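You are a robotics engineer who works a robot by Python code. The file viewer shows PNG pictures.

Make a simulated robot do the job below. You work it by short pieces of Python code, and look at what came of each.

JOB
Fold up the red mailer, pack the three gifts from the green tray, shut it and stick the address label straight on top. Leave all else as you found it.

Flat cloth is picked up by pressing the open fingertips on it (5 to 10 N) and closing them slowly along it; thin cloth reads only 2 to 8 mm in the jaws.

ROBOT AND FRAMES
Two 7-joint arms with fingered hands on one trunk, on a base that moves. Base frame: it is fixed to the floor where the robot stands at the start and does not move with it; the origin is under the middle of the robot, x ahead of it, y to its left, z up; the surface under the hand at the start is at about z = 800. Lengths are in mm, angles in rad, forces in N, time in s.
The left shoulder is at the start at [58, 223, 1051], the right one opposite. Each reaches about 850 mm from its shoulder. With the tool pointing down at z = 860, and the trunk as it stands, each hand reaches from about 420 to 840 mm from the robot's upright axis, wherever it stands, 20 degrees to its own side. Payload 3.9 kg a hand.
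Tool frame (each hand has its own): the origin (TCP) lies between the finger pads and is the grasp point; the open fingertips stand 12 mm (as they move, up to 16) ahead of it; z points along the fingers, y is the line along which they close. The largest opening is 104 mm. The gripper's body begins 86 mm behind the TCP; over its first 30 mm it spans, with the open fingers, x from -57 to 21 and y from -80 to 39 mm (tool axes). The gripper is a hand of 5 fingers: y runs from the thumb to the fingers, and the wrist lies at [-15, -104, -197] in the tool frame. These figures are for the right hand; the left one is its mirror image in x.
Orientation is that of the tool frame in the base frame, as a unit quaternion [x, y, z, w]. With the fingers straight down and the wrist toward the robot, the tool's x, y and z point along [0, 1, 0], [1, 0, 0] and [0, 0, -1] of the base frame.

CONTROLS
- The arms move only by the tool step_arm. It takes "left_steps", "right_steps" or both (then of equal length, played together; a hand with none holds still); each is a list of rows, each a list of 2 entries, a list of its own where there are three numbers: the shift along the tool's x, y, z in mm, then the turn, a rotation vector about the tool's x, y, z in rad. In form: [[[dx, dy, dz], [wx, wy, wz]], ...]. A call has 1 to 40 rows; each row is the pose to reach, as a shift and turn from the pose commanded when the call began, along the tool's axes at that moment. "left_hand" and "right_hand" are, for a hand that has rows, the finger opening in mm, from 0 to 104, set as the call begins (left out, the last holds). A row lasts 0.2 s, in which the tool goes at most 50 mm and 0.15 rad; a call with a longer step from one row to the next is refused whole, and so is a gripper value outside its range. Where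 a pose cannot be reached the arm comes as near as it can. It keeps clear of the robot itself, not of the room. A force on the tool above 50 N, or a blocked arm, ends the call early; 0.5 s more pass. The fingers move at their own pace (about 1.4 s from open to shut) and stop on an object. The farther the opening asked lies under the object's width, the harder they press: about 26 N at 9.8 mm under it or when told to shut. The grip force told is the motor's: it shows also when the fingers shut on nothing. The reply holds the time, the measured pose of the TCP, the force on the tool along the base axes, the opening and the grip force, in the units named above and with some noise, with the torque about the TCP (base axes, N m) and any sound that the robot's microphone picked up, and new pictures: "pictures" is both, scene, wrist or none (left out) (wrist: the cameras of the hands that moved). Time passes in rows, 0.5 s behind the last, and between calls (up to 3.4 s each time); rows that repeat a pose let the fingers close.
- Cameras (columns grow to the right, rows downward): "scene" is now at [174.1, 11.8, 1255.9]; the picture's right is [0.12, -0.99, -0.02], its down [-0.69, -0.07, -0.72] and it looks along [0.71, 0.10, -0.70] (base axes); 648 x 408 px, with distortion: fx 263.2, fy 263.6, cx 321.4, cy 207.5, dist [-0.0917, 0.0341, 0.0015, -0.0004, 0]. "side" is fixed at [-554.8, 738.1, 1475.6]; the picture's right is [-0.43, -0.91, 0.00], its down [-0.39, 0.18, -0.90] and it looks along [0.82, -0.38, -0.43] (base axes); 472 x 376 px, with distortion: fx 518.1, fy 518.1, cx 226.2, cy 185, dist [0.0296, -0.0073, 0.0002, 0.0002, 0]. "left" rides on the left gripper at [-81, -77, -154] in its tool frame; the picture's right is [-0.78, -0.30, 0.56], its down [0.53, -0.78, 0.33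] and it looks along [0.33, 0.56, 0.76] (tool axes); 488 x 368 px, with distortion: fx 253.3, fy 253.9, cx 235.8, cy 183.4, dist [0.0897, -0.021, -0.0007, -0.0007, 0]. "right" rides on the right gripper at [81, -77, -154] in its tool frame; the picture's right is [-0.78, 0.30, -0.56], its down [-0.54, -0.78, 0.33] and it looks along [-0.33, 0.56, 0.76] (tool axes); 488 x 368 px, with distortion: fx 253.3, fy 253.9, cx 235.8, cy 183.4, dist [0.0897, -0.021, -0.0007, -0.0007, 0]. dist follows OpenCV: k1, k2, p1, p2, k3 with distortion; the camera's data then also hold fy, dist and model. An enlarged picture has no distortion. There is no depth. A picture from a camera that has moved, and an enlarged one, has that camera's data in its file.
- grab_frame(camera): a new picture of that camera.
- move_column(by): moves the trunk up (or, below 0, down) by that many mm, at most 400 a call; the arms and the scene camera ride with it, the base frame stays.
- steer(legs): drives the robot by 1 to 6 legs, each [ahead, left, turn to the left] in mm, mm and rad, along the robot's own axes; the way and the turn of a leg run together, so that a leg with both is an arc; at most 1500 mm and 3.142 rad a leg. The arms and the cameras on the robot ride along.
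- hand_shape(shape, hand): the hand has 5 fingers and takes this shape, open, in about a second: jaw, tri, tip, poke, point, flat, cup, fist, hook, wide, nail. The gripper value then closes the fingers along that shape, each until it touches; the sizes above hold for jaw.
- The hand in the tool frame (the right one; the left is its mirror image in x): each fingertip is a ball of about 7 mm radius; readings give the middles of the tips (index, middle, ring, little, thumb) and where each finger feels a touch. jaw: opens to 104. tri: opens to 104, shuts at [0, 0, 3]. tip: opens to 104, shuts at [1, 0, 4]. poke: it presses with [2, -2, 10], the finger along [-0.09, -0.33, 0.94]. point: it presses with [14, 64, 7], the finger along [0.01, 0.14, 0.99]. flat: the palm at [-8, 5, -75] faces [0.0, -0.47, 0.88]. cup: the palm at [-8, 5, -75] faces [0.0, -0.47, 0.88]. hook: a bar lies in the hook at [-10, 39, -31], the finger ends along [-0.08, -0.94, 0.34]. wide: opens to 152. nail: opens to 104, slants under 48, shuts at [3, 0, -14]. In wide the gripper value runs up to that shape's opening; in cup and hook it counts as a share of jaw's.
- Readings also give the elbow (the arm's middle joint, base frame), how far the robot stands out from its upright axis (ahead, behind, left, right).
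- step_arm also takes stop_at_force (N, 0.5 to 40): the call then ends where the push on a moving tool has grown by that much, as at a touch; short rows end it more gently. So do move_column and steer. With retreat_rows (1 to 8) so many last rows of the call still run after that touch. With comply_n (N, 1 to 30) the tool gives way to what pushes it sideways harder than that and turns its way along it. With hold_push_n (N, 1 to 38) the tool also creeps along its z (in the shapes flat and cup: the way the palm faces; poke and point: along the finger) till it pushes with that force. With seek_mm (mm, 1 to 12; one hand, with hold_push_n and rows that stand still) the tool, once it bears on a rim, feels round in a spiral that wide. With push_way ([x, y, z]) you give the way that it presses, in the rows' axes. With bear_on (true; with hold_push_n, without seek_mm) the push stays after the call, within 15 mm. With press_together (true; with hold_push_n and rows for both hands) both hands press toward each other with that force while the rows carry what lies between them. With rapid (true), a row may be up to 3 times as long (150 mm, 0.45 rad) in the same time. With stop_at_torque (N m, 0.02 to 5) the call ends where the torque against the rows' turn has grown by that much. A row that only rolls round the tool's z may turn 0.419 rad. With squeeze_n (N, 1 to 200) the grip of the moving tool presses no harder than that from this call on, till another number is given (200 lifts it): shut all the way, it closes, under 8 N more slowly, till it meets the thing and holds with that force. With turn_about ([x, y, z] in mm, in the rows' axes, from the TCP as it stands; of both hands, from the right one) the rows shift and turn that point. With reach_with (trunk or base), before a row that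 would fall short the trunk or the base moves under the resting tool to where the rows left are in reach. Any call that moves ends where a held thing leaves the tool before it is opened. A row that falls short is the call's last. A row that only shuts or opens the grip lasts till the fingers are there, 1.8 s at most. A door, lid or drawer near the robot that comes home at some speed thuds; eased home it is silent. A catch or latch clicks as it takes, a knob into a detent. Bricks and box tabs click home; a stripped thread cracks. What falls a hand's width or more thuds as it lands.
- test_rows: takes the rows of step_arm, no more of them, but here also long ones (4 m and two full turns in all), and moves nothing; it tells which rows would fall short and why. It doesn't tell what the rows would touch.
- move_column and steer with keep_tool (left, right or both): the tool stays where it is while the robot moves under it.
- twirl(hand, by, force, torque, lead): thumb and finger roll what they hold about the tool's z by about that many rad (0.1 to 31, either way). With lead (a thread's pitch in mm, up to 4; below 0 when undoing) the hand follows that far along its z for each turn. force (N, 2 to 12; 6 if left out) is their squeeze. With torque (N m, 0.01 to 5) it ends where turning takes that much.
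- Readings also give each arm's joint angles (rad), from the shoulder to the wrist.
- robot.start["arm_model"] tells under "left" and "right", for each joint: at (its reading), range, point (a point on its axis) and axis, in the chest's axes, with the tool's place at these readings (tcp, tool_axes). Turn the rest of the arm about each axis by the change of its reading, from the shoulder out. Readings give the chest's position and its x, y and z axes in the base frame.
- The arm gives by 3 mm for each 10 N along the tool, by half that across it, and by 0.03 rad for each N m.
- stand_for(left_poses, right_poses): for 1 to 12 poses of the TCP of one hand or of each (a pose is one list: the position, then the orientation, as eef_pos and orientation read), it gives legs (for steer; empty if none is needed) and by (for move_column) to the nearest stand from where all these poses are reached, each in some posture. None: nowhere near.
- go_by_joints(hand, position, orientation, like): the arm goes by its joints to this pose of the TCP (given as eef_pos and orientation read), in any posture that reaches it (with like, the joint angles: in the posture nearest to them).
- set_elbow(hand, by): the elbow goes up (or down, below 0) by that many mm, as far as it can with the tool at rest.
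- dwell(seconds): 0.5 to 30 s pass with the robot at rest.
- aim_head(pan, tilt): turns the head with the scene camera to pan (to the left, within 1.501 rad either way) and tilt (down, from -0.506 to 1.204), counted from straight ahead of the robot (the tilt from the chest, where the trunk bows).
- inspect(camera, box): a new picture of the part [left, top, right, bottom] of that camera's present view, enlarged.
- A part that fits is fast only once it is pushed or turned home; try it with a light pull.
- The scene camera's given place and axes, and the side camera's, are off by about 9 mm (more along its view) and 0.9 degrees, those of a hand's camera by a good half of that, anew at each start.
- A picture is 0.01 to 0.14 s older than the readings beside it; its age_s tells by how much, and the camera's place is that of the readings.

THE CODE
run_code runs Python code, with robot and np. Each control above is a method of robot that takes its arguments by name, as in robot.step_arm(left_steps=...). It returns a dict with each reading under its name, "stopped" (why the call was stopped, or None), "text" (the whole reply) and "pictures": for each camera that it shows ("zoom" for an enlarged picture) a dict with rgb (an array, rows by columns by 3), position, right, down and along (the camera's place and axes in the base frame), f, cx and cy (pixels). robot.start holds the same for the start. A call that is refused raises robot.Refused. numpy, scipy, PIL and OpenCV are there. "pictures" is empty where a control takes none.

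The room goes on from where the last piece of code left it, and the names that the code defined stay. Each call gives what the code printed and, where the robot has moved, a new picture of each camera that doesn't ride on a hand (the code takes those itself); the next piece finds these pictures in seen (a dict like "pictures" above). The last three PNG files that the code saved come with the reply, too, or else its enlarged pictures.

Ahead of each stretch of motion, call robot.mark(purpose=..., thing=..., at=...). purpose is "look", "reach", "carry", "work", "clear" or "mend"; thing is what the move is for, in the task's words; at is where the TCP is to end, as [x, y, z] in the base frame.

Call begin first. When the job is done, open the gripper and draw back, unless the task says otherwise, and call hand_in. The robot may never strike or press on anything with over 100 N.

Request:
begin()

```text
The code runs in /workdir/runs/start0.
t: 0.0
left_eef_pos: [449.0, 184.5, 1020.3]
left_orientation: [0.707, 0.707, -0.001, -0.001]
left_force: [1.3, -0.1, 0.6]
left_moment: [0.04, -0.01, -0.01]
left_gripper_width: 103.6
left_grip_force: 0.1
left_shape: jaw
left_fingertips: [[-5.9, 57.8, 3.7], [10.8, 58.8, 4.2], [28.1, 60.4, 0.0], [42.4, 56.1, -19.4], [0.1, -58.7, 2.2]]
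left_joint angles: [1.628, 0.759, -0.787, 2.164, 1.216, -2.012, 1.112]
left_elbow: [306.3, 437.9, 1036.7]
right_eef_pos: [414.2, -139.4, 1020.1]
right_orientation: [0.708, 0.706, -0.001, 0.0]
right_force: [0.5, 0.1, 0.0]
right_moment: [0.03, -0.01, -0.02]
right_gripper_width: 103.6
right_grip_force: 0.1
right_shape: jaw
right_fingertips: [[5.8, 58.4, 2.7], [-10.8, 59.0, 4.2], [-27.7, 58.8, 0.4], [-42.7, 57.0, -19.5], [0.8, -59.6, 1.9]]
right_joint angles: [1.773, 0.693, -0.935, 2.251, 1.321, -2.011, 1.353]
right_elbow: [321.1, -421.8, 1069.6]
trunk travel left (down, up): [-175.0, 216.0]
robot x, y, heading: [-3.3, 1.4, -0.006]
stands out: [525.0, 424.0, 516.0, 496.0]
chest position: [20.0, 0.4, 1056.4]
chest axes: [[0.9857, 0.0, -0.1683], [0.0, 1.0, -0.0002], [0.1683, 0.0002, 0.9857]]
head pan, tilt: [0.117, 0.604]
at 0 s; pictures: scene, side
```

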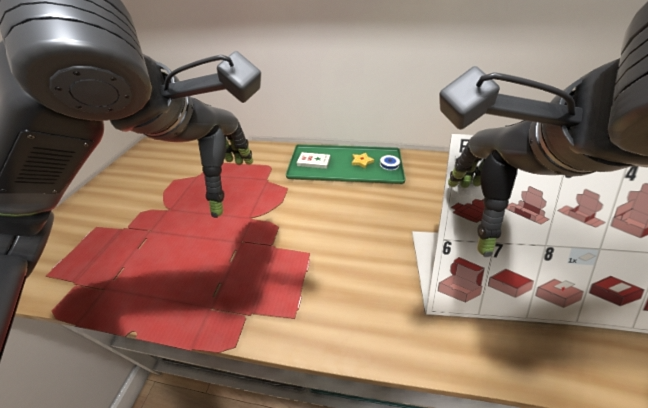

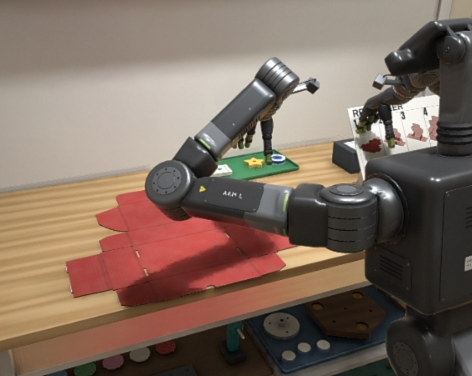

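```python
import cv2, json
from PIL import Image
print(robot.start.keys())
print(robot.start['text'] if 'text' in robot.start else '')
def save(p,name,s=1):
    im=Image.fromarray(p['rgb'])
    if s!=1: im=im.resize((int(im.width*s),int(im.height*s)),Image.LANCZOS)
    im.save(name)
r=robot.inspect(camera='scene',box=[410,120,648,330]); z1=r['pictures']['zoom']; save(z1,'a.png'); print(z1['rgb'].shape, {k:v for k,v in z1.items() if k!='rgb'})
r=robot.grab_frame(camera='right'); p=r['pictures']['right']; save(p,'b.png',2); print({k:v for k,v in p.items() if k!='rgb'})
r=robot.grab_frame(camera='left'); p=r['pictures']['left']; save(p,'c.png',2)
print(robot.start['arm_model'])
```

```text
dict_keys(['stopped', 'text', 't', 'left_eef_pos', 'left_orientation', 'left_force', 'left_moment', 'left_gripper_width', 'left_grip_force', 'left_shape', 'left_fingertips', 'left_joint angles', 'left_elbow', 'right_eef_pos', 'right_orientation', 'right_force', 'right_moment', 'right_gripper_width', 'right_grip_force', 'right_shape', 'right_fingertips', 'right_joint angles', 'right_elbow', 'trunk travel left (down, up)', 'robot x, y, heading', 'stands out', 'chest position', 'chest axes', 'head pan, tilt', 'pictures', 'arm_model'])
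t: 0.0
left_eef_pos: [449.0, 184.5, 1020.3]
left_orientation: [0.707, 0.707, -0.001, -0.001]
left_force: [1.3, -0.1, 0.6]
left_moment: [0.04, -0.01, -0.01]
left_gripper_width: 103.6
left_grip_force: 0.1
left_shape: jaw
left_fingertips: [[-5.9, 57.8, 3.7], [10.8, 58.8, 4.2], [28.1, 60.4, 0.0], [42.4, 56.1, -19.4], [0.1, -58.7, 2.2]]
left_joint angles: [1.628, 0.759, -0.787, 2.164, 1.216, -2.012, 1.112]
left_elbow: [306.3, 437.9, 1036.7]
right_eef_pos: [414.2, -139.4, 1020.1]
right_orientation: [0.708, 0.706, -0.001, 0.0]
right_force: [0.5, 0.1, 0.0]
right_moment: [0.03, -0.01, -0.02]
right_gripper_width: 103.6
right_grip_force: 0.1
right_shape: jaw
right_fingertips: [[5.8, 58.4, 2.7], [-10.8, 59.0, 4.2], [-27.7, 58.8, 0.4], [-42.7, 57.0, -19.5], [0.8, -59.6, 1.9]]
right_joint angles: [1.773, 0.693, -0.935, 2.251, 1.321, -2.011, 1.353]
right_elbow: [321.1, -421.8, 1069.6]
trunk travel left (down, up): [-175.0, 216.0]
robot x, y, heading: [-3.3, 1.4, -0.006]
stands out: [525.0, 424.0, 516.0, 496.0]
chest position: [20.0, 0.4, 1056.4]
chest axes: [[0.9857, 0.0, -0.1683], [0.0, 1.0, -0.0002], [0.1683, 0.0002, 0.9857]]
head pan, tilt: [0.117, 0.604]
(411, 648, 3) {'position': array([ 174.1,   11.8, 1255.9]), 'right': array([ 0.115 , -0.9932, -0.0195]), 'down': array([-0.694 , -0.0663, -0.7169]), 'along': array([ 0.7107,  0.0959, -0.6969]), 'f': 486.1, 'cx': -1.1, 'cy': 172.1, 'age_s': 0.028}
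{'position': array([ 338.1,  -59.6, 1172.6]), 'right': array([ 0.2961, -0.777 ,  0.5556]), 'down': array([-0.7774, -0.534 , -0.3325]), 'along': array([ 0.555 , -0.3335, -0.7621]), 'f': 253.3, 'cx': 235.8, 'cy': 183.4, 'fy': 253.9, 'dist': array([ 0.0897, -0.021 , -0.0007, -0.0007,  0.    ]), 'model': 'radial', 'age_s': 0.038}
{'left': {'at': [1.62769, 0.75904, -0.78679, 2.16403, 1.21719, -2.01149, 1.1116], 'range': [[-1.15192, 2.96706], [-0.40143, 2.56563], [-2.56563, 2.56563], [0.03491, 2.51327], [-2.86234, 2.86234], [-2.00713, 2.00713], [-3.00197, 3.00197]], 'point': [[38.0, 153.3, 0.4], [38.0, 222.9, 0.4], [109.2, 290.5, 4.6], [284.1, 438.1, 29.1], [297.7, 365.3, 94.5], [290.3, 198.5, 214.7], [330.4, 198.6, 177.0]], 'axis': [[0.0, -1.0, -0.0002], [-0.0587, -0.0002, 0.9983], [-0.7242, -0.6883, -0.0427], [0.5267, -0.5121, -0.6785], [0.0358, 0.8108, -0.5842], [-0.6143, -0.4432, -0.6528], [-0.7282, -0.0002, 0.6854]], 'slides': [False, False, False, False, False, False, False], 'tcp': [426.6, 183.6, 37.9], 'tool_axes': [[-0.0001, 1.0, 0.0002], [0.9856, 0.0001, 0.1691], [0.1691, 0.0002, -0.9856]]}, 'right': {'at': [1.77273, 0.69324, -0.9355, 2.25113, 1.32156, -2.01149, 1.35333], 'range': [[-1.15192, 2.96706], [-0.40143, 2.56563], [-2.56563, 2.56563], [0.03491, 2.51327], [-2.86234, 2.86234], [-2.00713, 2.00713], [-3.00197, 3.00197]], 'point': [[38.0, -153.7, 0.4], [38.0, -223.2, 0.3], [112.0, -286.0, 15.6], [292.5, -420.2, 65.0], [292.0, -336.9, 118.1], [255.9, -155.3, 207.6], [295.9, -155.3, 169.8]], 'axis': [[0.0, -1.0, -0.0002], [0.2023, 0.0002, -0.9793], [0.7533, -0.639, 0.1555], [-0.5342, -0.4566, 0.7115], [-0.1756, 0.8832, 0.4349], [0.6696, -0.2167, 0.7104], [0.7276, -0.0005, -0.6859]], 'slides': [False, False, False, False, False, False, False], 'tcp': [392.1, -140.3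, 30.7], 'tool_axes': [[0.001, 1.0, 0.0004], [0.9857, -0.0011, 0.1683], [0.1683, 0.0002, -0.9857]]}}
at 0 s; pictures: a.png, b.png, c.png
```

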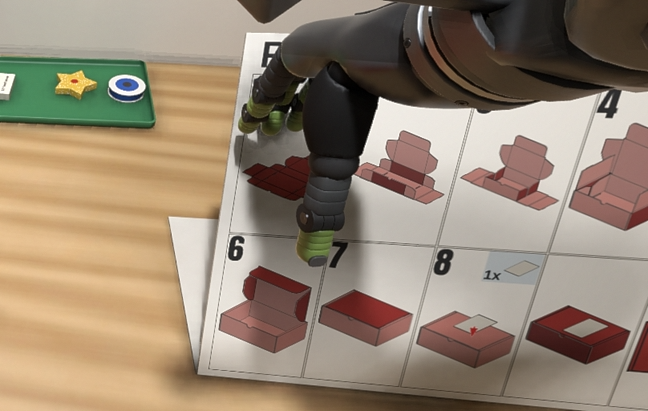

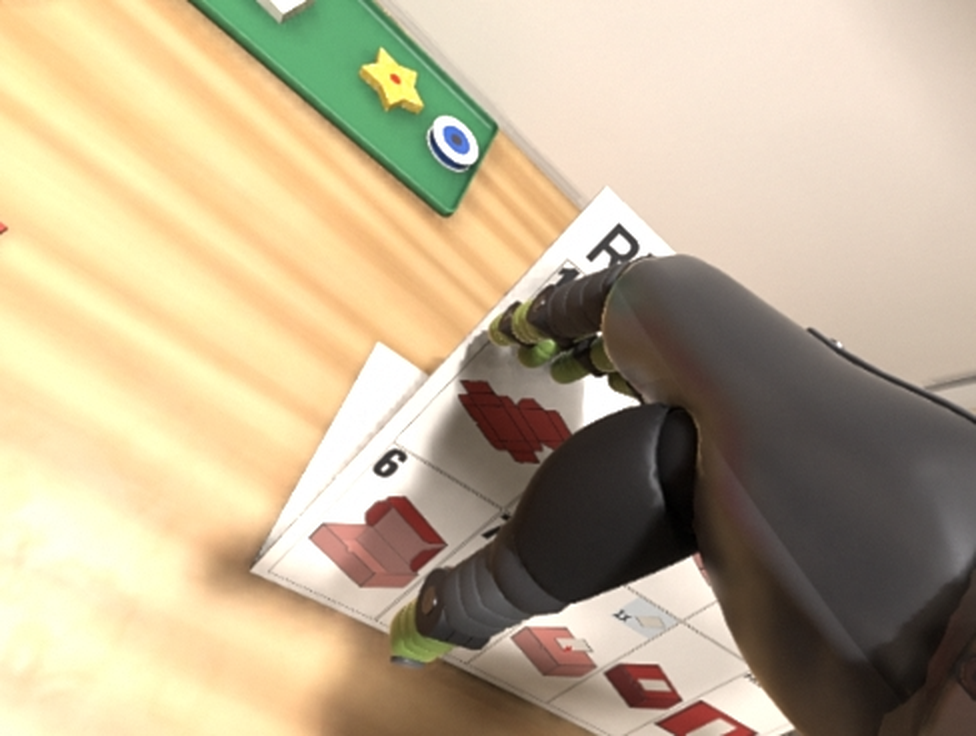

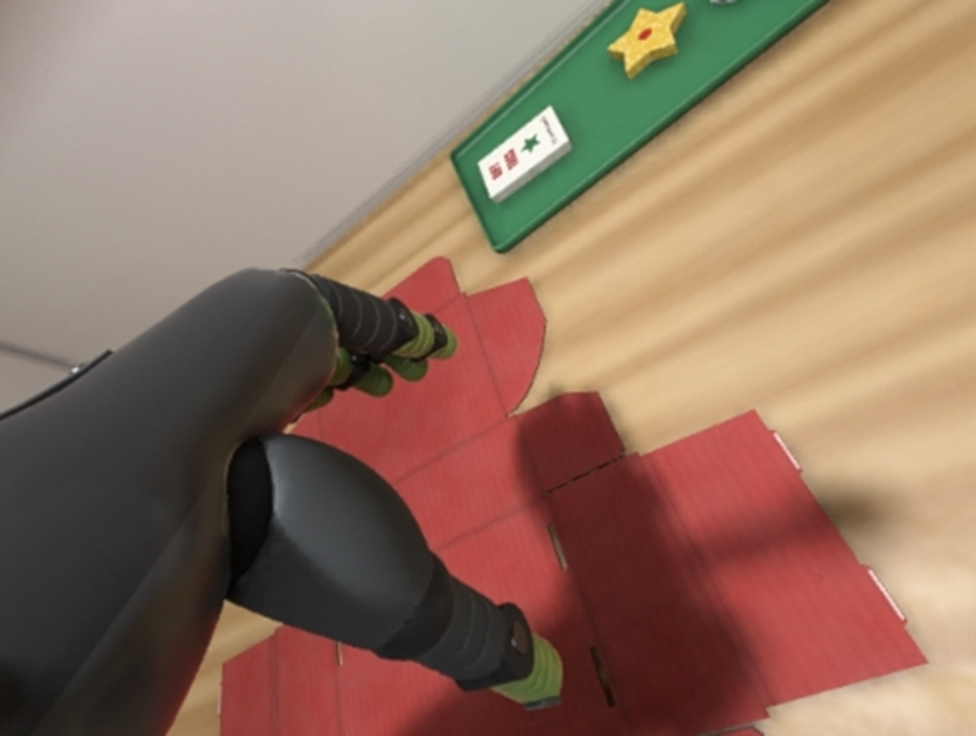

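```python
def zoom(cam,box,name=None,s=1):
    r=robot.inspect(camera=cam,box=box); z=r['pictures']['zoom']
    if name: save(z,name,s)
    return z
z=zoom('scene',[30,150,330,370],'a.png',1.5); zb=z
z=zoom('scene',[500,170,648,260],'b.png',1.5)
z=zoom('side',[300,90,460,190],'c.png',2)
```

```text
at 0 s; pictures: a.png, b.png, c.png
```

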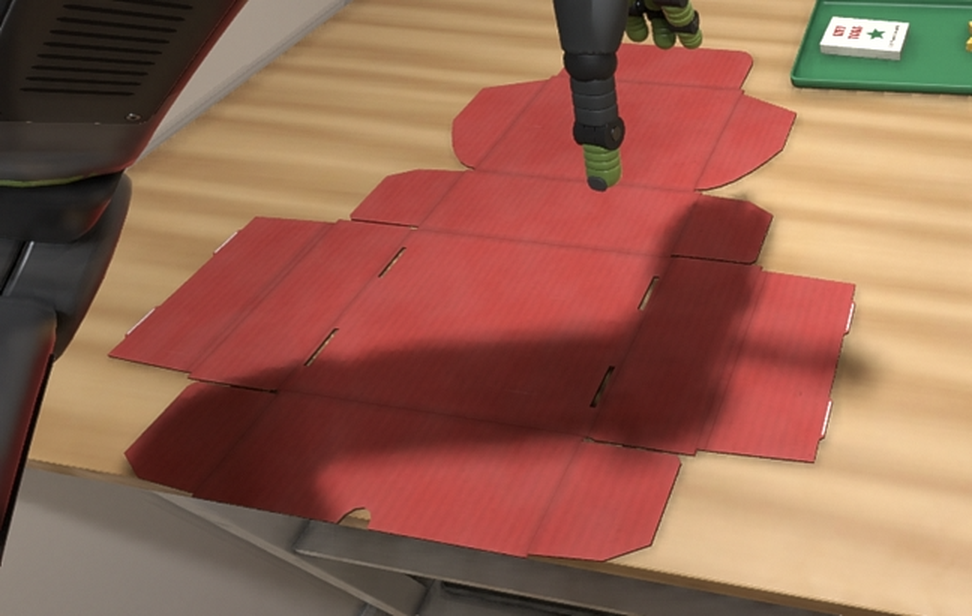

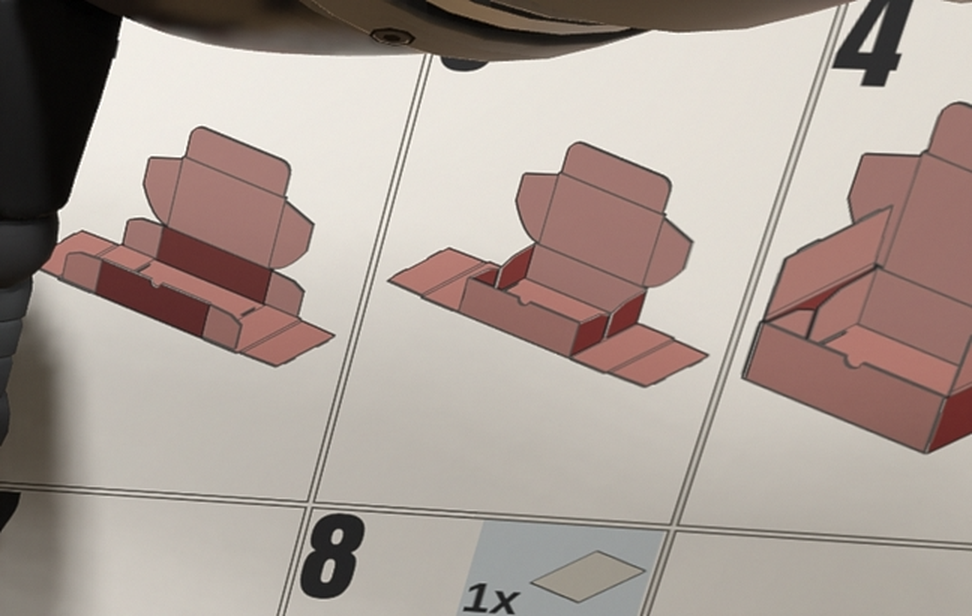

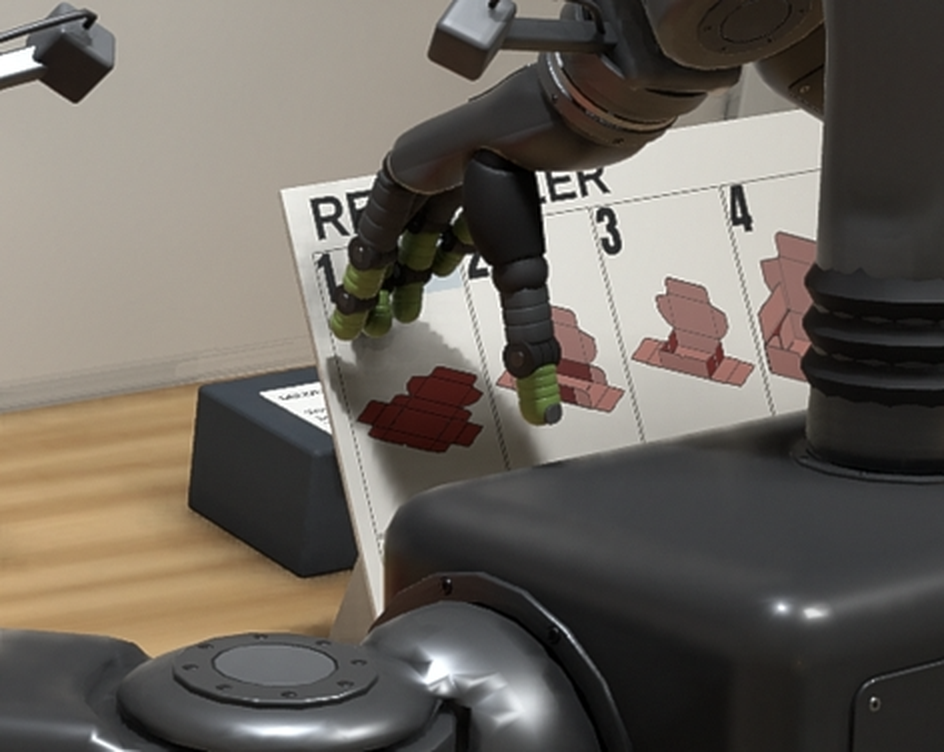

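```python
robot.mark(purpose='look',thing='instruction sheet',at=[414,-139,1020])
r=robot.aim_head(pan=-0.65,tilt=0.6)
p=r['pictures']['scene']; print({k:v for k,v in p.items() if k!='rgb'})
z=zoom('scene',[200,130,520,340],'a.png',1.6)
z=zoom('side',[0,170,300,376],'b.png',2)
```

```text
{'position': array([ 155. ,  -59.6, 1259.4]), 'right': array([-0.5961, -0.7964,  0.1019]), 'down': array([-0.5826,  0.3417, -0.7374]), 'along': array([ 0.5525, -0.499 , -0.6677]), 'f': 263.2, 'cx': 321.4, 'cy': 207.5, 'fy': 263.6, 'dist': array([-0.0917,  0.0341,  0.0015, -0.0004,  0.    ]), 'model': 'radial', 'age_s': 0.044}
at 2 s; pictures: scene, side, a.png, b.png
```

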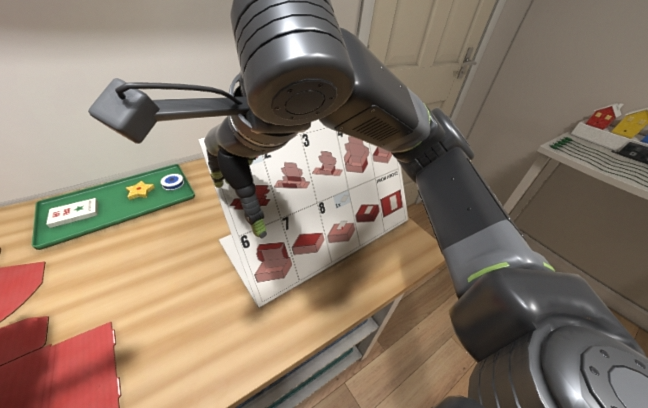

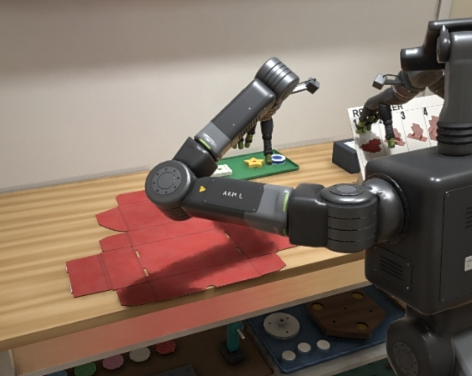

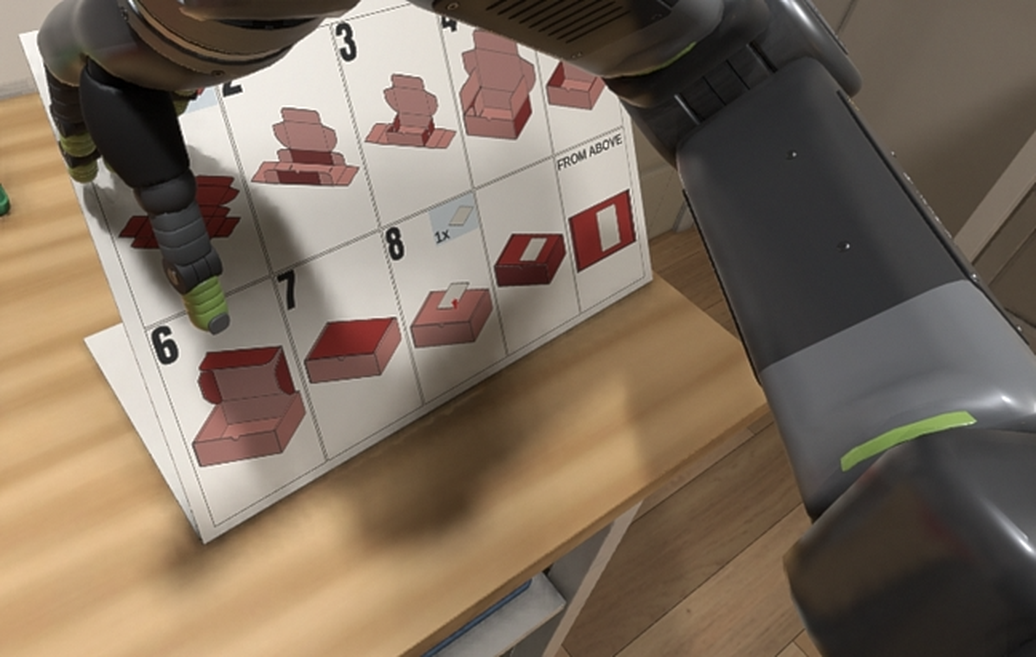

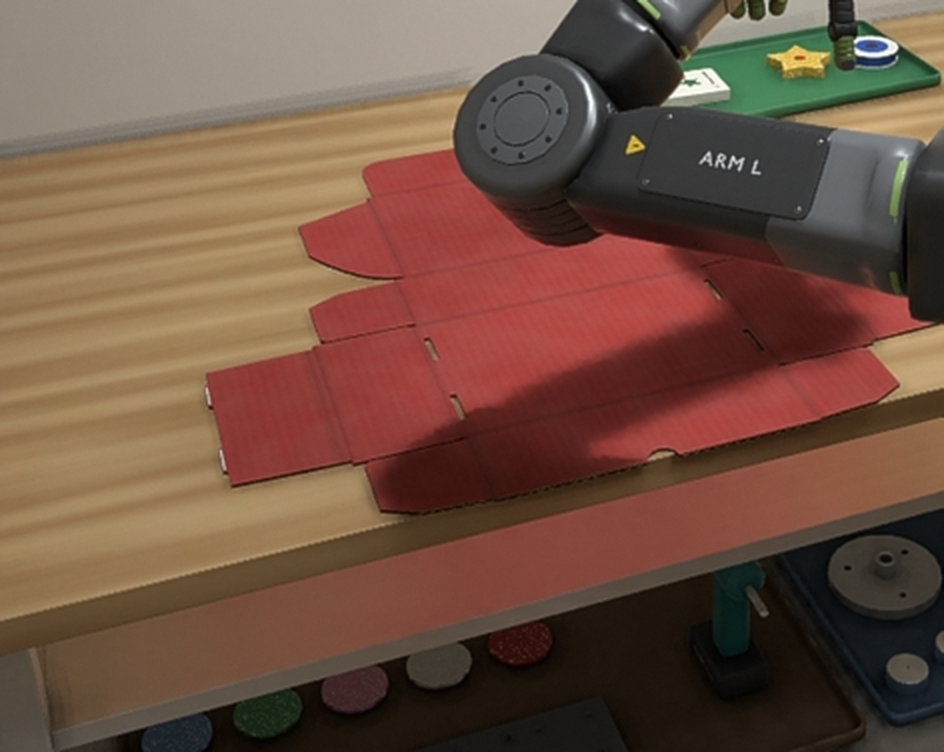

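```python
z=zoom('scene',[320,170,420,255],'a.png',1.8)
z=zoom('scene',[305,120,405,190],'b.png',1.6)
z=zoom('scene',[240,215,335,295],'c.png',1.8)
```

```text
at 2 s; pictures: a.png, b.png, c.png
```

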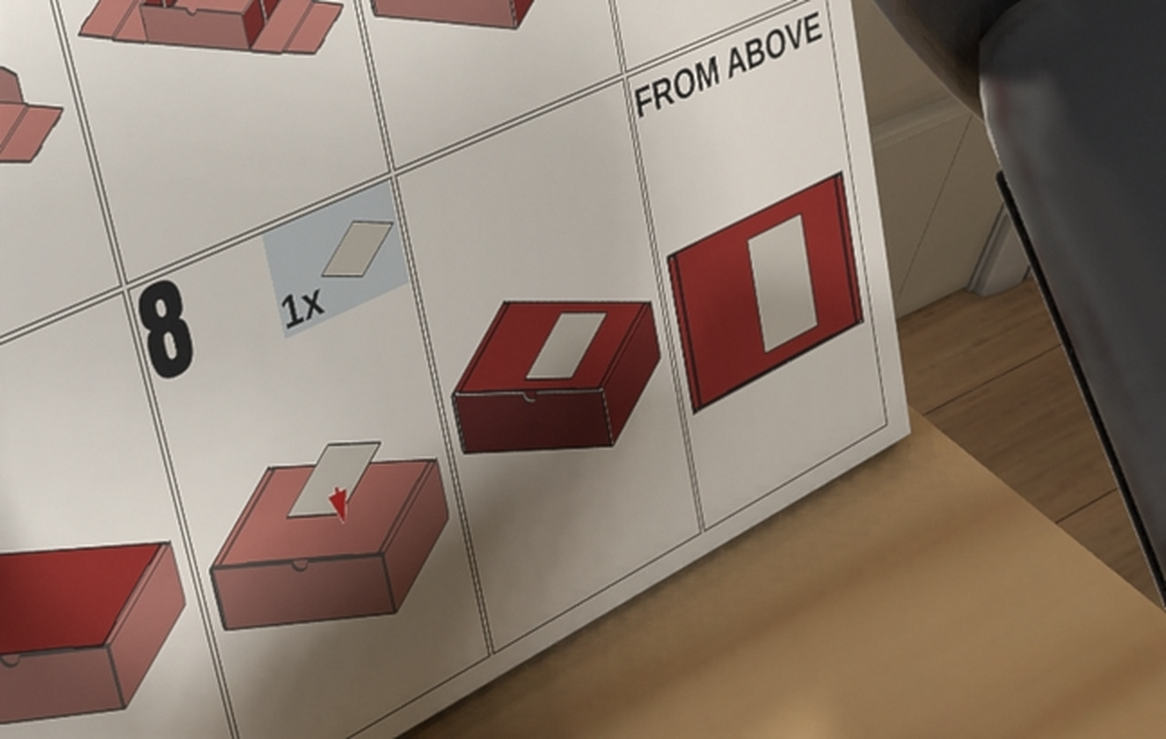

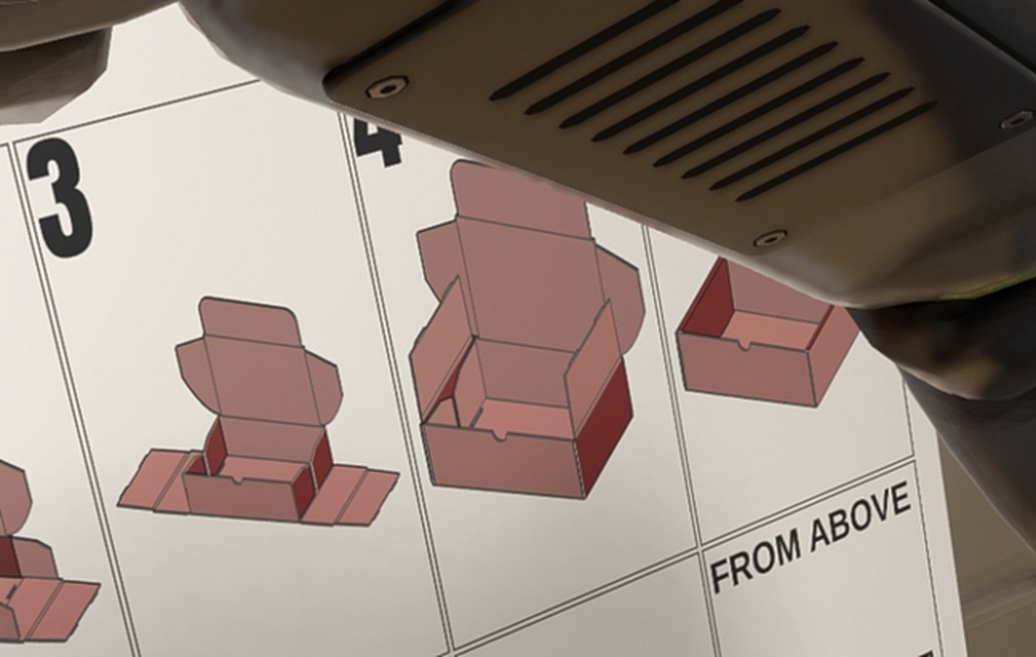

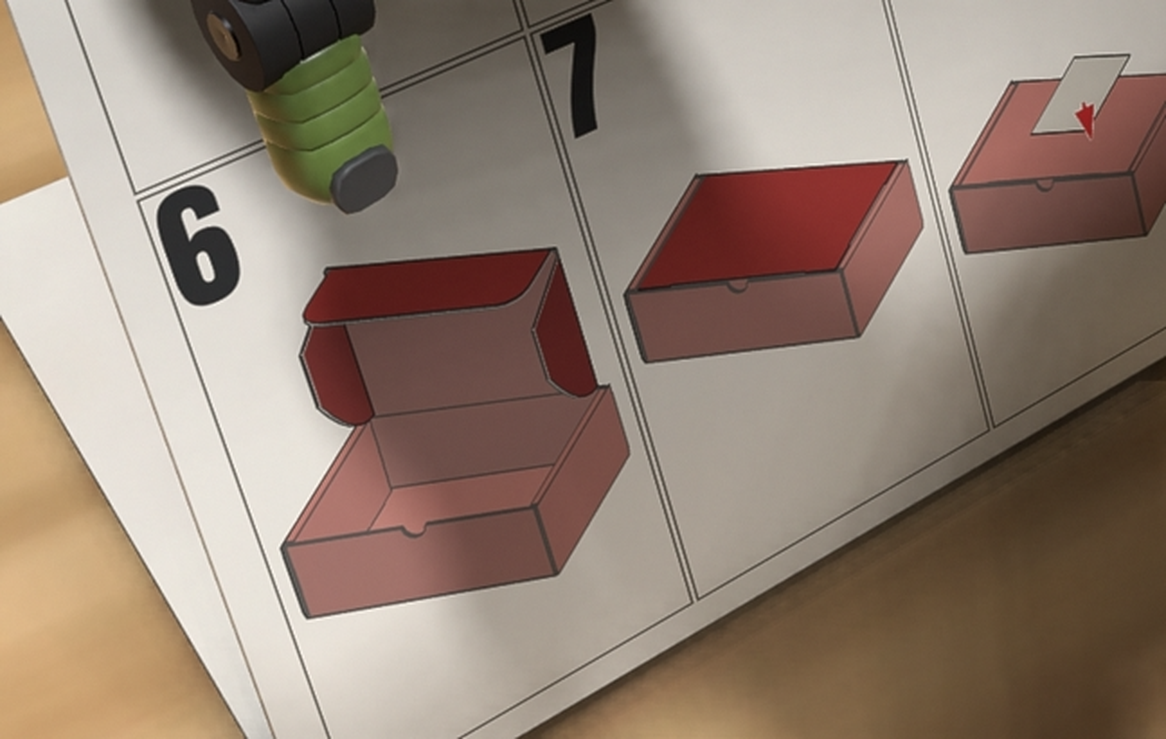

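```python
from scipy.spatial.transform import Rotation as Rot
np.set_printoptions(precision=1,suppress=True,linewidth=160)
def camR(p): return np.array([p['right'],p['down'],p['along']],float)
def Kd(p):
    K=np.array([[p['f'],0,p['cx']],[0,p.get('fy',p['f']),p['cy']],[0,0,1]],float)
    d=np.array(p.get('dist',np.zeros(5)),float)
    return K,d
def ray(p,uv):
    K,d=Kd(p)
    n=cv2.undistortPointsIter(np.array([[uv]],float),K,d,None,None,(3,50,1e-9))[0,0]
    v=camR(p).T@np.array([n[0],n[1],1.]); return v/np.linalg.norm(v)
def onz(p,uv,z=802):
    v=ray(p,uv); o=np.array(p['position'],float); return o+v*(z-o[2])/v[2]
def proj(p,P):
    P=np.atleast_2d(np.array(P,float)); K,d=Kd(p)
    Q=(P-np.array(p['position']))@camR(p).T
    uv,_=cv2.projectPoints(Q,np.zeros(3),np.zeros(3),K,d); return uv[:,0,:]
def tri(obs):
    A=np.zeros((3,3));b=np.zeros(3)
    for p,uv in obs:
        v=ray(p,uv);M=np.eye(3)-np.outer(v,v);A+=M;b+=M@np.array(p['position'])
    X=np.linalg.solve(A,b)
    return X,[float(np.linalg.norm(np.cross(ray(p,uv),X-p['position']))) for p,uv in obs]
def ortho(p,x0,x1,y0,y1,z=802,s=2,name=None,grid=50):
    # top view: picture up=+x, left=+y
    xs=np.arange(x1,x0,-1/s); ys=np.arange(y1,y0,-1/s)
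    X,Y=np.meshgrid(xs,ys,indexing='ij'); P=np.stack([X.ravel(),Y.ravel(),np.full(X.size,z)],1)
    K,d=Kd(p); Q=(P-np.array(p['position']))@camR(p).T
    a=Q[:,0]/Q[:,2];b=Q[:,1]/Q[:,2];r2=a*a+b*b
    f=1+d[0]*r2+d[1]*r2*r2
    u=(a*f+2*d[2]*a*b+d[3]*(r2+2*a*a))*K[0,0]+K[0,2]; v=(b*f+d[2]*(r2+2*b*b)+2*d[3]*a*b)*K[1,1]+K[1,2]
    bad=(Q[:,2]<=0)|(r2>3); u[bad]=-10
    im=cv2.remap(np.ascontiguousarray(p['rgb']),u.reshape(X.shape).astype('f4'),v.reshape(X.shape).astype('f4'),cv2.INTER_CUBIC)
    if grid:
        for x in range(int(np.ceil(x0/grid))*grid,int(x1),grid):
            r=int((x1-x)*s); cv2.line(im,(0,r),(12,r),(0,0,255),1); cv2.putText(im,str(x),(14,r+4),0,0.4,(0,0,255),1)
        for y in range(int(np.ceil(y0/grid))*grid,int(y1),grid):
            c=int((y1-y)*s); cv2.line(im,(c,0),(c,12),(0,0,255),1); cv2.putText(im,str(y),(c-12,24),0,0.4,(0,0,255),1)
        for x in range(int(np.ceil(x0/grid))*grid,int(x1),grid):
            for y in range(int(np.ceil(y0/grid))*grid,int(y1),grid):
                cv2.circle(im,(int((y1-y)*s),int((x1-x)*s)),1,(0,0,255),-1)
    if name: Image.fromarray(im).save(name)
    return im
zs=z_side=zoom('side',[0,170,300,376])
pl=robot.grab_frame(camera='left')['pictures']['left']
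ortho(zb,220,820,20,620,name='a.png',s=1.7)
ortho(zs,220,820,20,620,name='b.png',s=1.7)
ortho(pl,220,820,20,620,name='c.png',s=1.7)
print(zb['rgb'].shape,zs['rgb'].shape)
```

```text
(411, 648, 3) (376, 472, 3)
at 2 s; pictures: a.png, b.png, c.png
```

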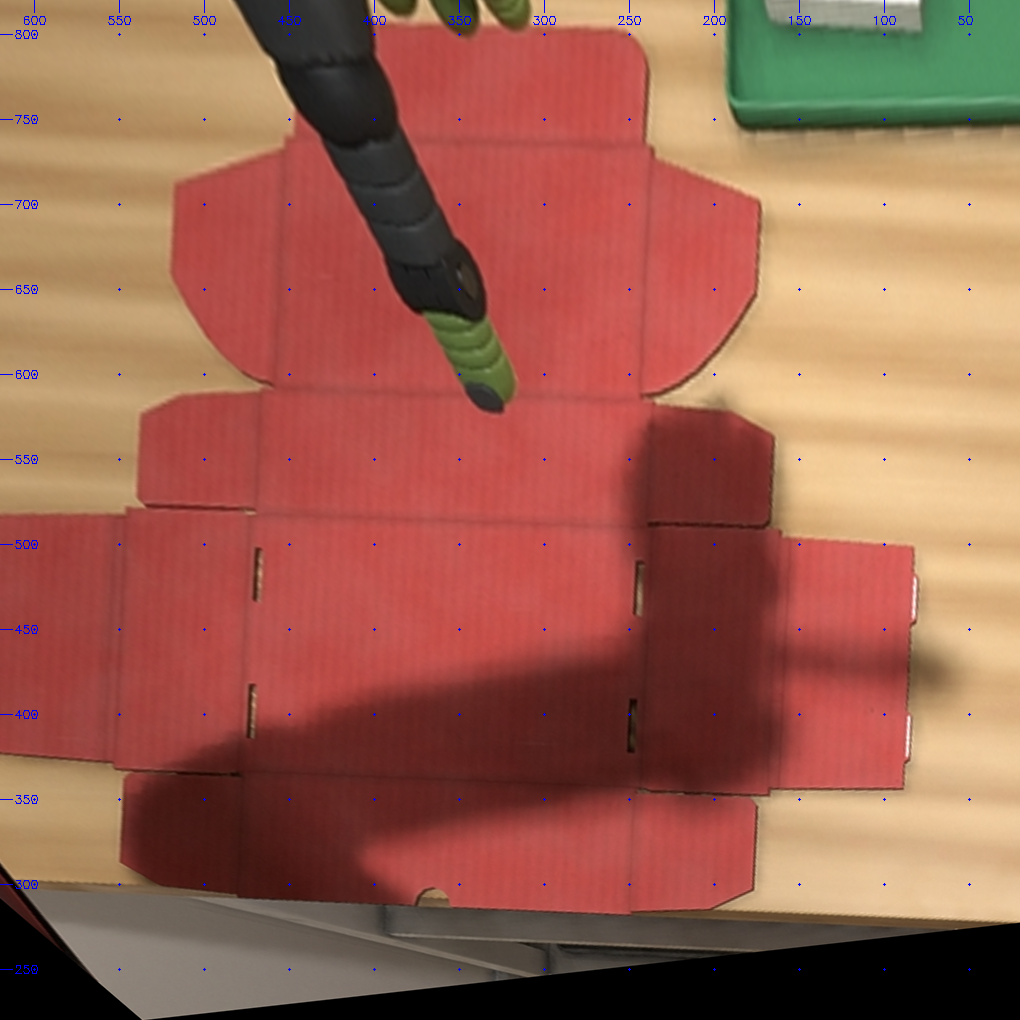

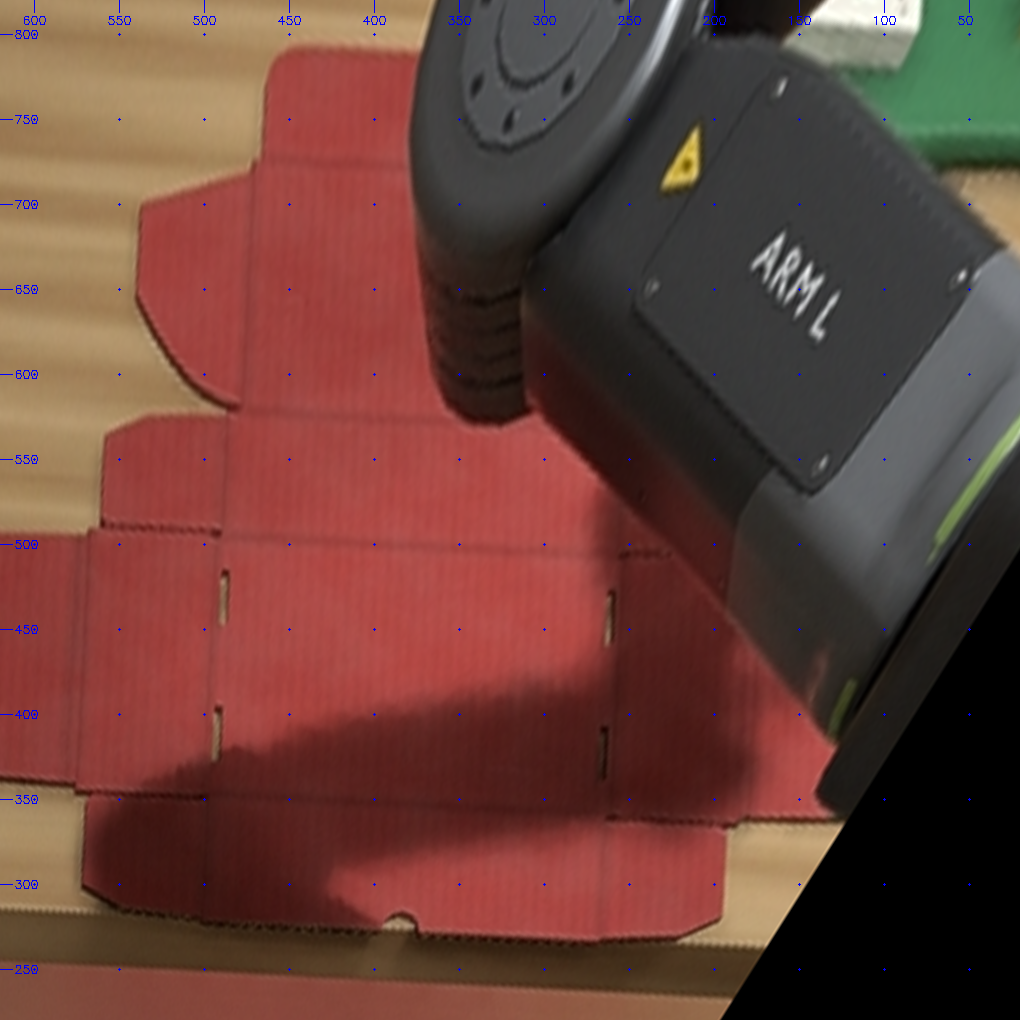

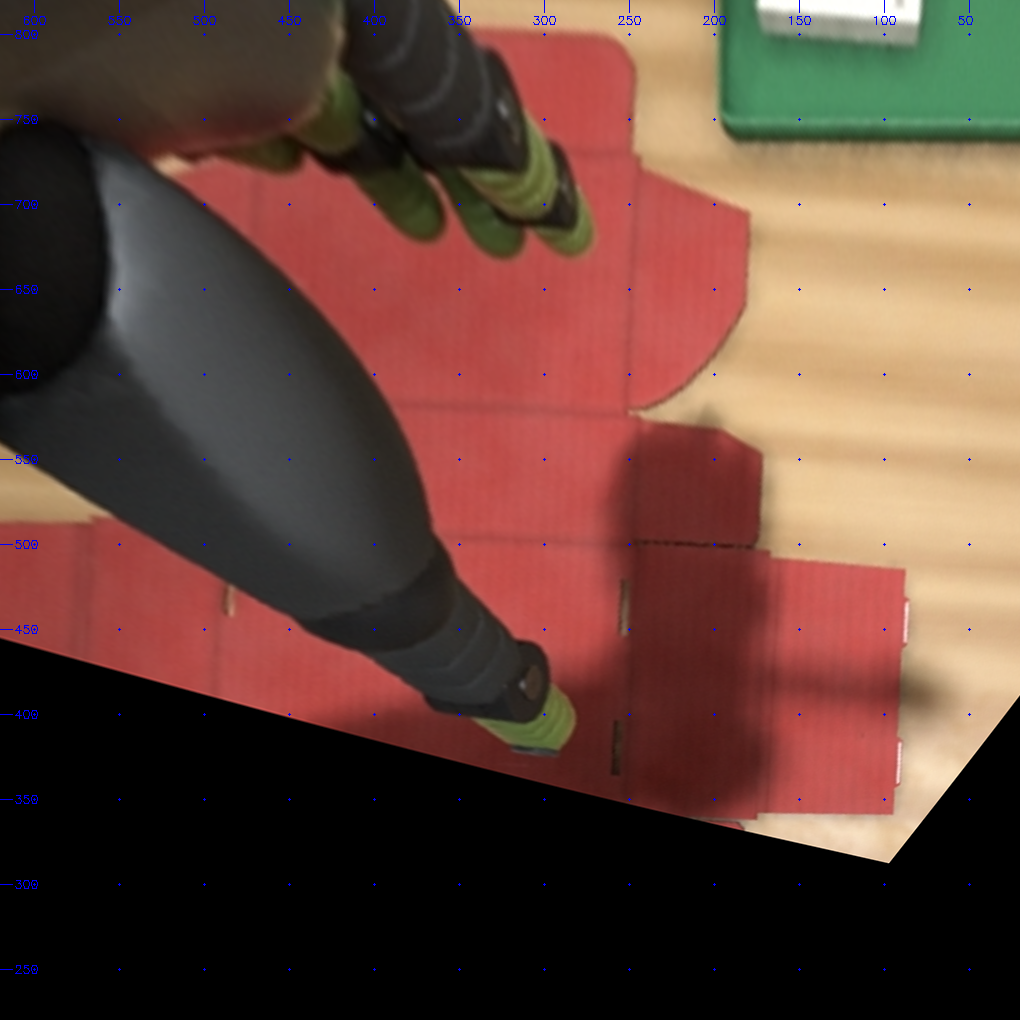

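```python
import time
z=zoom('side',[55,245,145,317],'a.png',2)
z=zoom('left',[360,190,480,350],'b.png',2)
z=zoom('side',[170,250,290,320],'c.png',2)
AM=robot.start['arm_model']
def rotm(a,t):
    a=np.array(a,float);a/=np.linalg.norm(a);K=np.array([[0,-a[2],a[1]],[a[2],0,-a[0]],[-a[1],a[0],0]])
    return np.eye(3)+np.sin(t)*K+(1-np.cos(t))*K@K
AX={h:[np.array(a)/np.linalg.norm(a) for a in AM[h]['axis']] for h in AM}
PT={h:np.array(AM[h]['point'],float) for h in AM}
def fk(h,q,full=False):
    m=AM[h];R=np.eye(3);t=np.zeros(3);ax=[];pt=[]
    for i in range(7):
        a=AX[h][i];p=PT[h][i]
        ax.append(R@a);pt.append(R@p+t)
        Ri=rotm(a,q[i]-m['at'][i]); t=t+R@(p-Ri@p); R=R@Ri
    P=R@np.array(m['tcp'])+t; Rt=R@Rot.from_matrix(np.array(m['tool_axes']).T).as_matrix()
    if full: return P,Rt,np.array(ax),np.array(pt)
    return P,Rt
S0=robot.start
for h in ['left','right']:
    P,Rt=fk(h,S0[h+'_joint angles']); C=np.array(S0['chest axes']).T
    print(C@P+S0['chest position'],S0[h+'_eef_pos'])
print(r['text'])
```

```text
[ 447.1  184.2 1022.1] [449.0, 184.5, 1020.3]
[ 411.8 -139.7 1021. ] [414.2, -139.4, 1020.1]
t: 1.5
left_eef_pos: [449.1, 184.5, 1020.2]
left_orientation: [0.707, 0.707, -0.001, -0.001]
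left_force: [0.5, -0.1, 0.1]
left_moment: [-0.01, 0.01, 0.01]
left_gripper_width: 103.6
left_grip_force: 0.1
left_shape: jaw
left_fingertips: [[-5.9, 57.8, 3.7], [10.8, 58.8, 4.2], [28.1, 60.4, 0.0], [42.4, 56.1, -19.4], [0.1, -58.7, 2.2]]
left_joint angles: [1.627, 0.759, -0.787, 2.162, 1.218, -2.011, 1.112]
left_elbow: [305.8, 435.9, 1037.5]
right_eef_pos: [414.3, -139.3, 1020.1]
right_orientation: [0.708, 0.706, -0.002, -0.001]
right_force: [-0.4, 0.2, 0.5]
right_moment: [-0.01, -0.01, -0.02]
right_gripper_width: 103.6
right_grip_force: 0.0
right_shape: jaw
right_fingertips: [[5.8, 58.4, 2.7], [-10.8, 59.0, 4.2], [-27.7, 58.8, 0.4], [-42.7, 57.0, -19.5], [0.8, -59.6, 1.9]]
right_joint angles: [1.773, 0.693, -0.935, 2.25, 1.321, -2.012, 1.353]
right_elbow: [322.7, -420.9, 1071.8]
trunk travel left (down, up): [-175.0, 216.0]
robot x, y, heading: [-3.3, 1.4, -0.006]
stands out: [525.0, 424.0, 516.0, 496.0]
chest position: [20.0, 0.4, 1056.4]
chest axes: [[0.9857, 0.0, -0.1683], [0.0, 1.0, -0.0001], [0.1683, 0.0001, 0.9857]]
head pan, tilt: [-0.649, 0.6]
at 2 s; pictures: a.png, b.png, c.png
```

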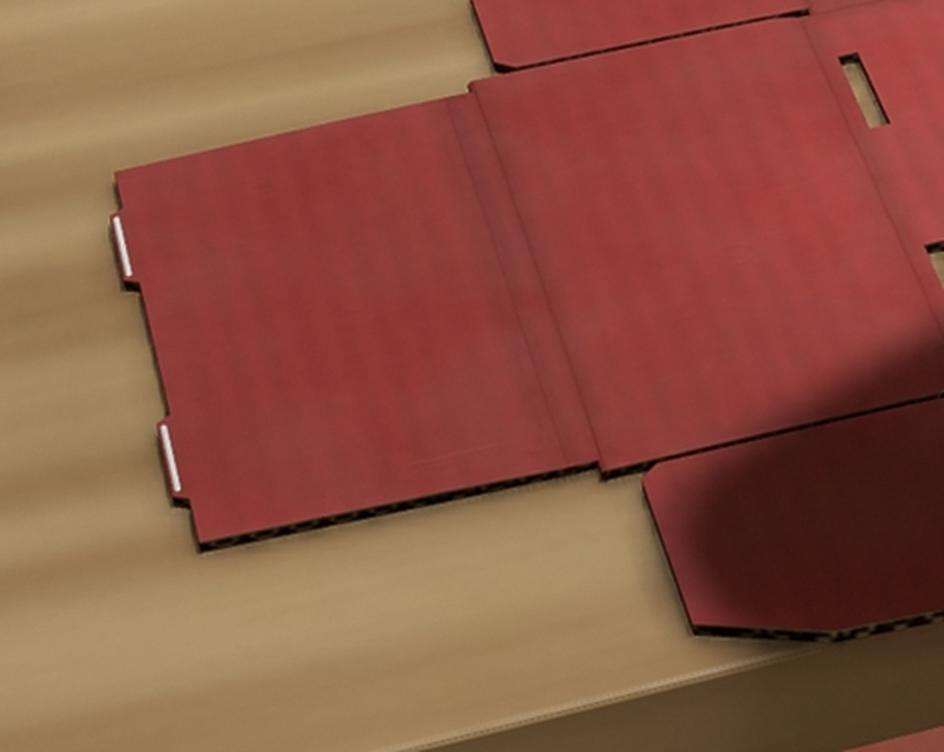

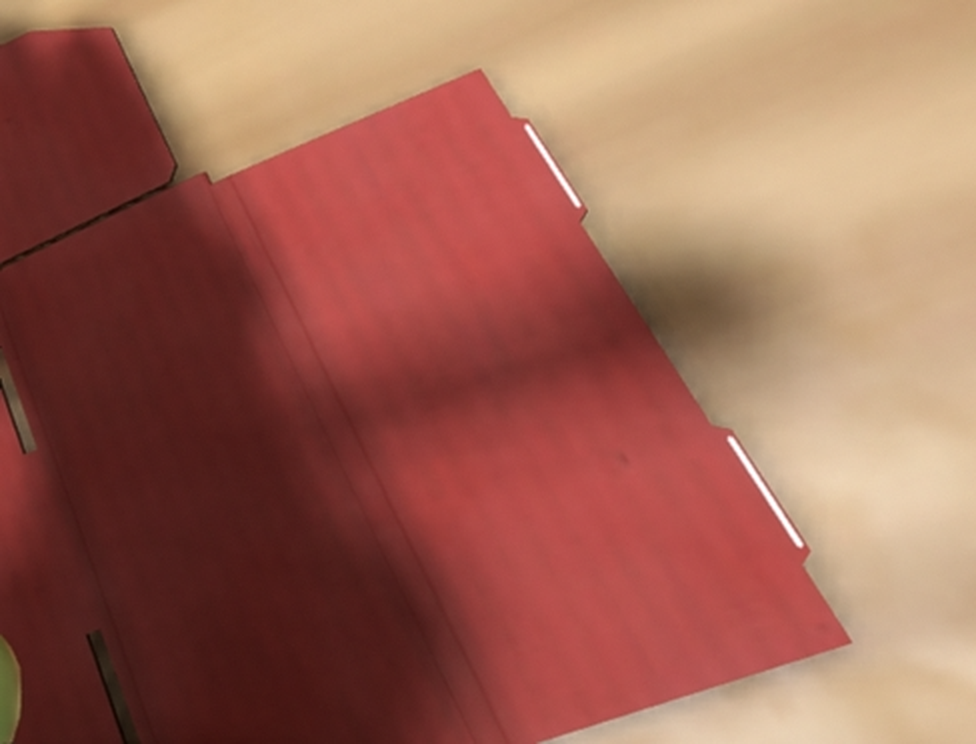

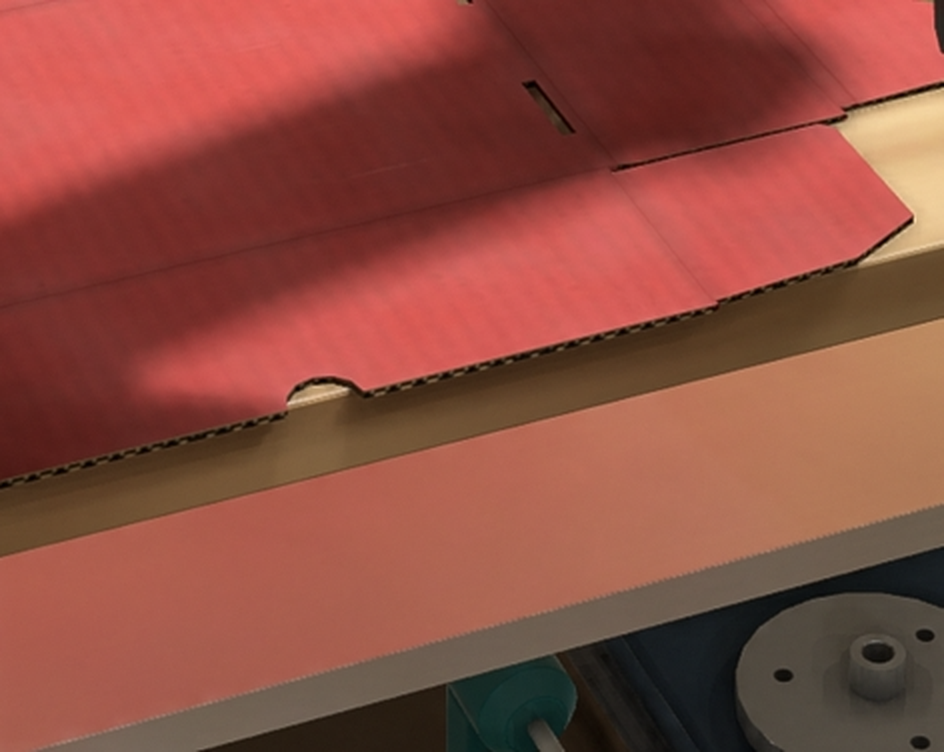

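```python
LIM=np.array(AM['left']['range'])
def ik(h,P,R,q0,it=80):
    q=np.array(q0,float); mid=LIM.mean(1); half=(LIM[:,1]-LIM[:,0])/2
    for k in range(it):
        p,Rt,ax,pt=fk(h,q,True)
        e=np.r_[(P-p)/300,Rot.from_matrix(R@Rt.T).as_rotvec()]
        J=np.vstack([np.cross(ax,p-pt).T/300,ax.T])
        Ji=J.T@np.linalg.inv(J@J.T+1e-3*np.eye(6))
        g=-((q-mid)/half)**5/half*0.3
        dq=Ji@e+(np.eye(7)-Ji@J)@g*(1 if k<it-10 else 0)
        n=np.abs(dq).max()
        if n>0.3: dq*=0.3/n
        q=np.clip(q+dq,LIM[:,0],LIM[:,1])
    p,Rt=fk(h,q)
    return q,np.linalg.norm(P-p),np.linalg.norm(Rot.from_matrix(R@Rt.T).as_rotvec())
def margin(q): return np.min(np.minimum(q-LIM[:,0],LIM[:,1]-q))
R0=np.array([[0,1,0],[1,0,0],[0,0,-1]],float).T
def Rz(d): return rotm([0,0,1],np.radians(d))
def Ry(d): return rotm([0,1,0],np.radians(d))
def Rx(d): return rotm([1,0,0],np.radians(d))
def ori(yaw=0,tilt=0,roll=0):
    # tilt>0: fingers point forward ; roll>0: fingers point left ; then yaw to the left
    return Rz(yaw)@Rx(roll)@Ry(-tilt)@R0
C0=np.array(S0['chest axes']).T
cands={'hold':([0,0,812],ori(30,0)),'front':([-150,-40,805],ori(0,30)),'front45':([-150,-40,805],ori(45,30)),'sideT':([0,-280,812],ori(90,0)),'sideT30':([0,-280,812],ori(90,30)),'sideF':([0,-280,812],ori(-90,0)),
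'pinchR':([0,-115,830],ori(90,0)),'pinchR2':([0,-115,830],ori(-90,0)),'backear':([115,-190,812],ori(90,20)),'top':([0,-130,950],ori(90,30)),'lidtop':([60,-60,1050],ori(45,45)),'lidfar':([380,-50,812],ori(0,0)),'dust':([230,-180,812],ori(70,20))}
for D in [520,580,640]:
  for dz in [0,100]:
    out=[]
    for n,(P,R) in cands.items():
        Pc=C0.T@(np.array(P,float)+[D,0,0]-np.array([23,0,1056+dz])); Rc=C0.T@R
        q,e,a=ik('right',Pc,Rc,S0['right_joint angles'])
        out.append(f"{n}:{'%.2f'%margin(q) if e<2 and a<0.02 else 'X'}")
    print(D,dz,' '.join(out))
```

```text
520 0 hold:0.66 front:0.03 front45:X sideT:0.58 sideT30:0.44 sideF:0.24 pinchR:0.71 pinchR2:0.25 backear:0.45 top:0.63 lidtop:0.55 lidfar:X dust:X
520 100 hold:0.75 front:0.26 front45:0.22 sideT:0.69 sideT30:0.44 sideF:0.26 pinchR:0.82 pinchR2:0.20 backear:0.09 top:0.69 lidtop:0.54 lidfar:X dust:X
580 0 hold:0.81 front:0.15 front45:0.16 sideT:0.51 sideT30:0.32 sideF:0.26 pinchR:0.65 pinchR2:0.22 backear:X top:0.55 lidtop:0.80 lidfar:X dust:X
580 100 hold:0.78 front:0.36 front45:0.37 sideT:0.60 sideT30:0.27 sideF:0.28 pinchR:0.75 pinchR2:0.24 backear:X top:0.60 lidtop:0.79 lidfar:X dust:X
640 0 hold:0.70 front:0.30 front45:0.36 sideT:0.40 sideT30:X sideF:0.26 pinchR:0.57 pinchR2:0.16 backear:X top:0.43 lidtop:0.97 lidfar:X dust:X
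640 100 hold:0.67 front:0.50 front45:0.55 sideT:0.09 sideT30:X sideF:0.30 pinchR:0.65 pinchR2:0.22 backear:X top:0.47 lidtop:1.04 lidfar:X dust:X
at 2 s; pictures: none, as the robot has not moved
```

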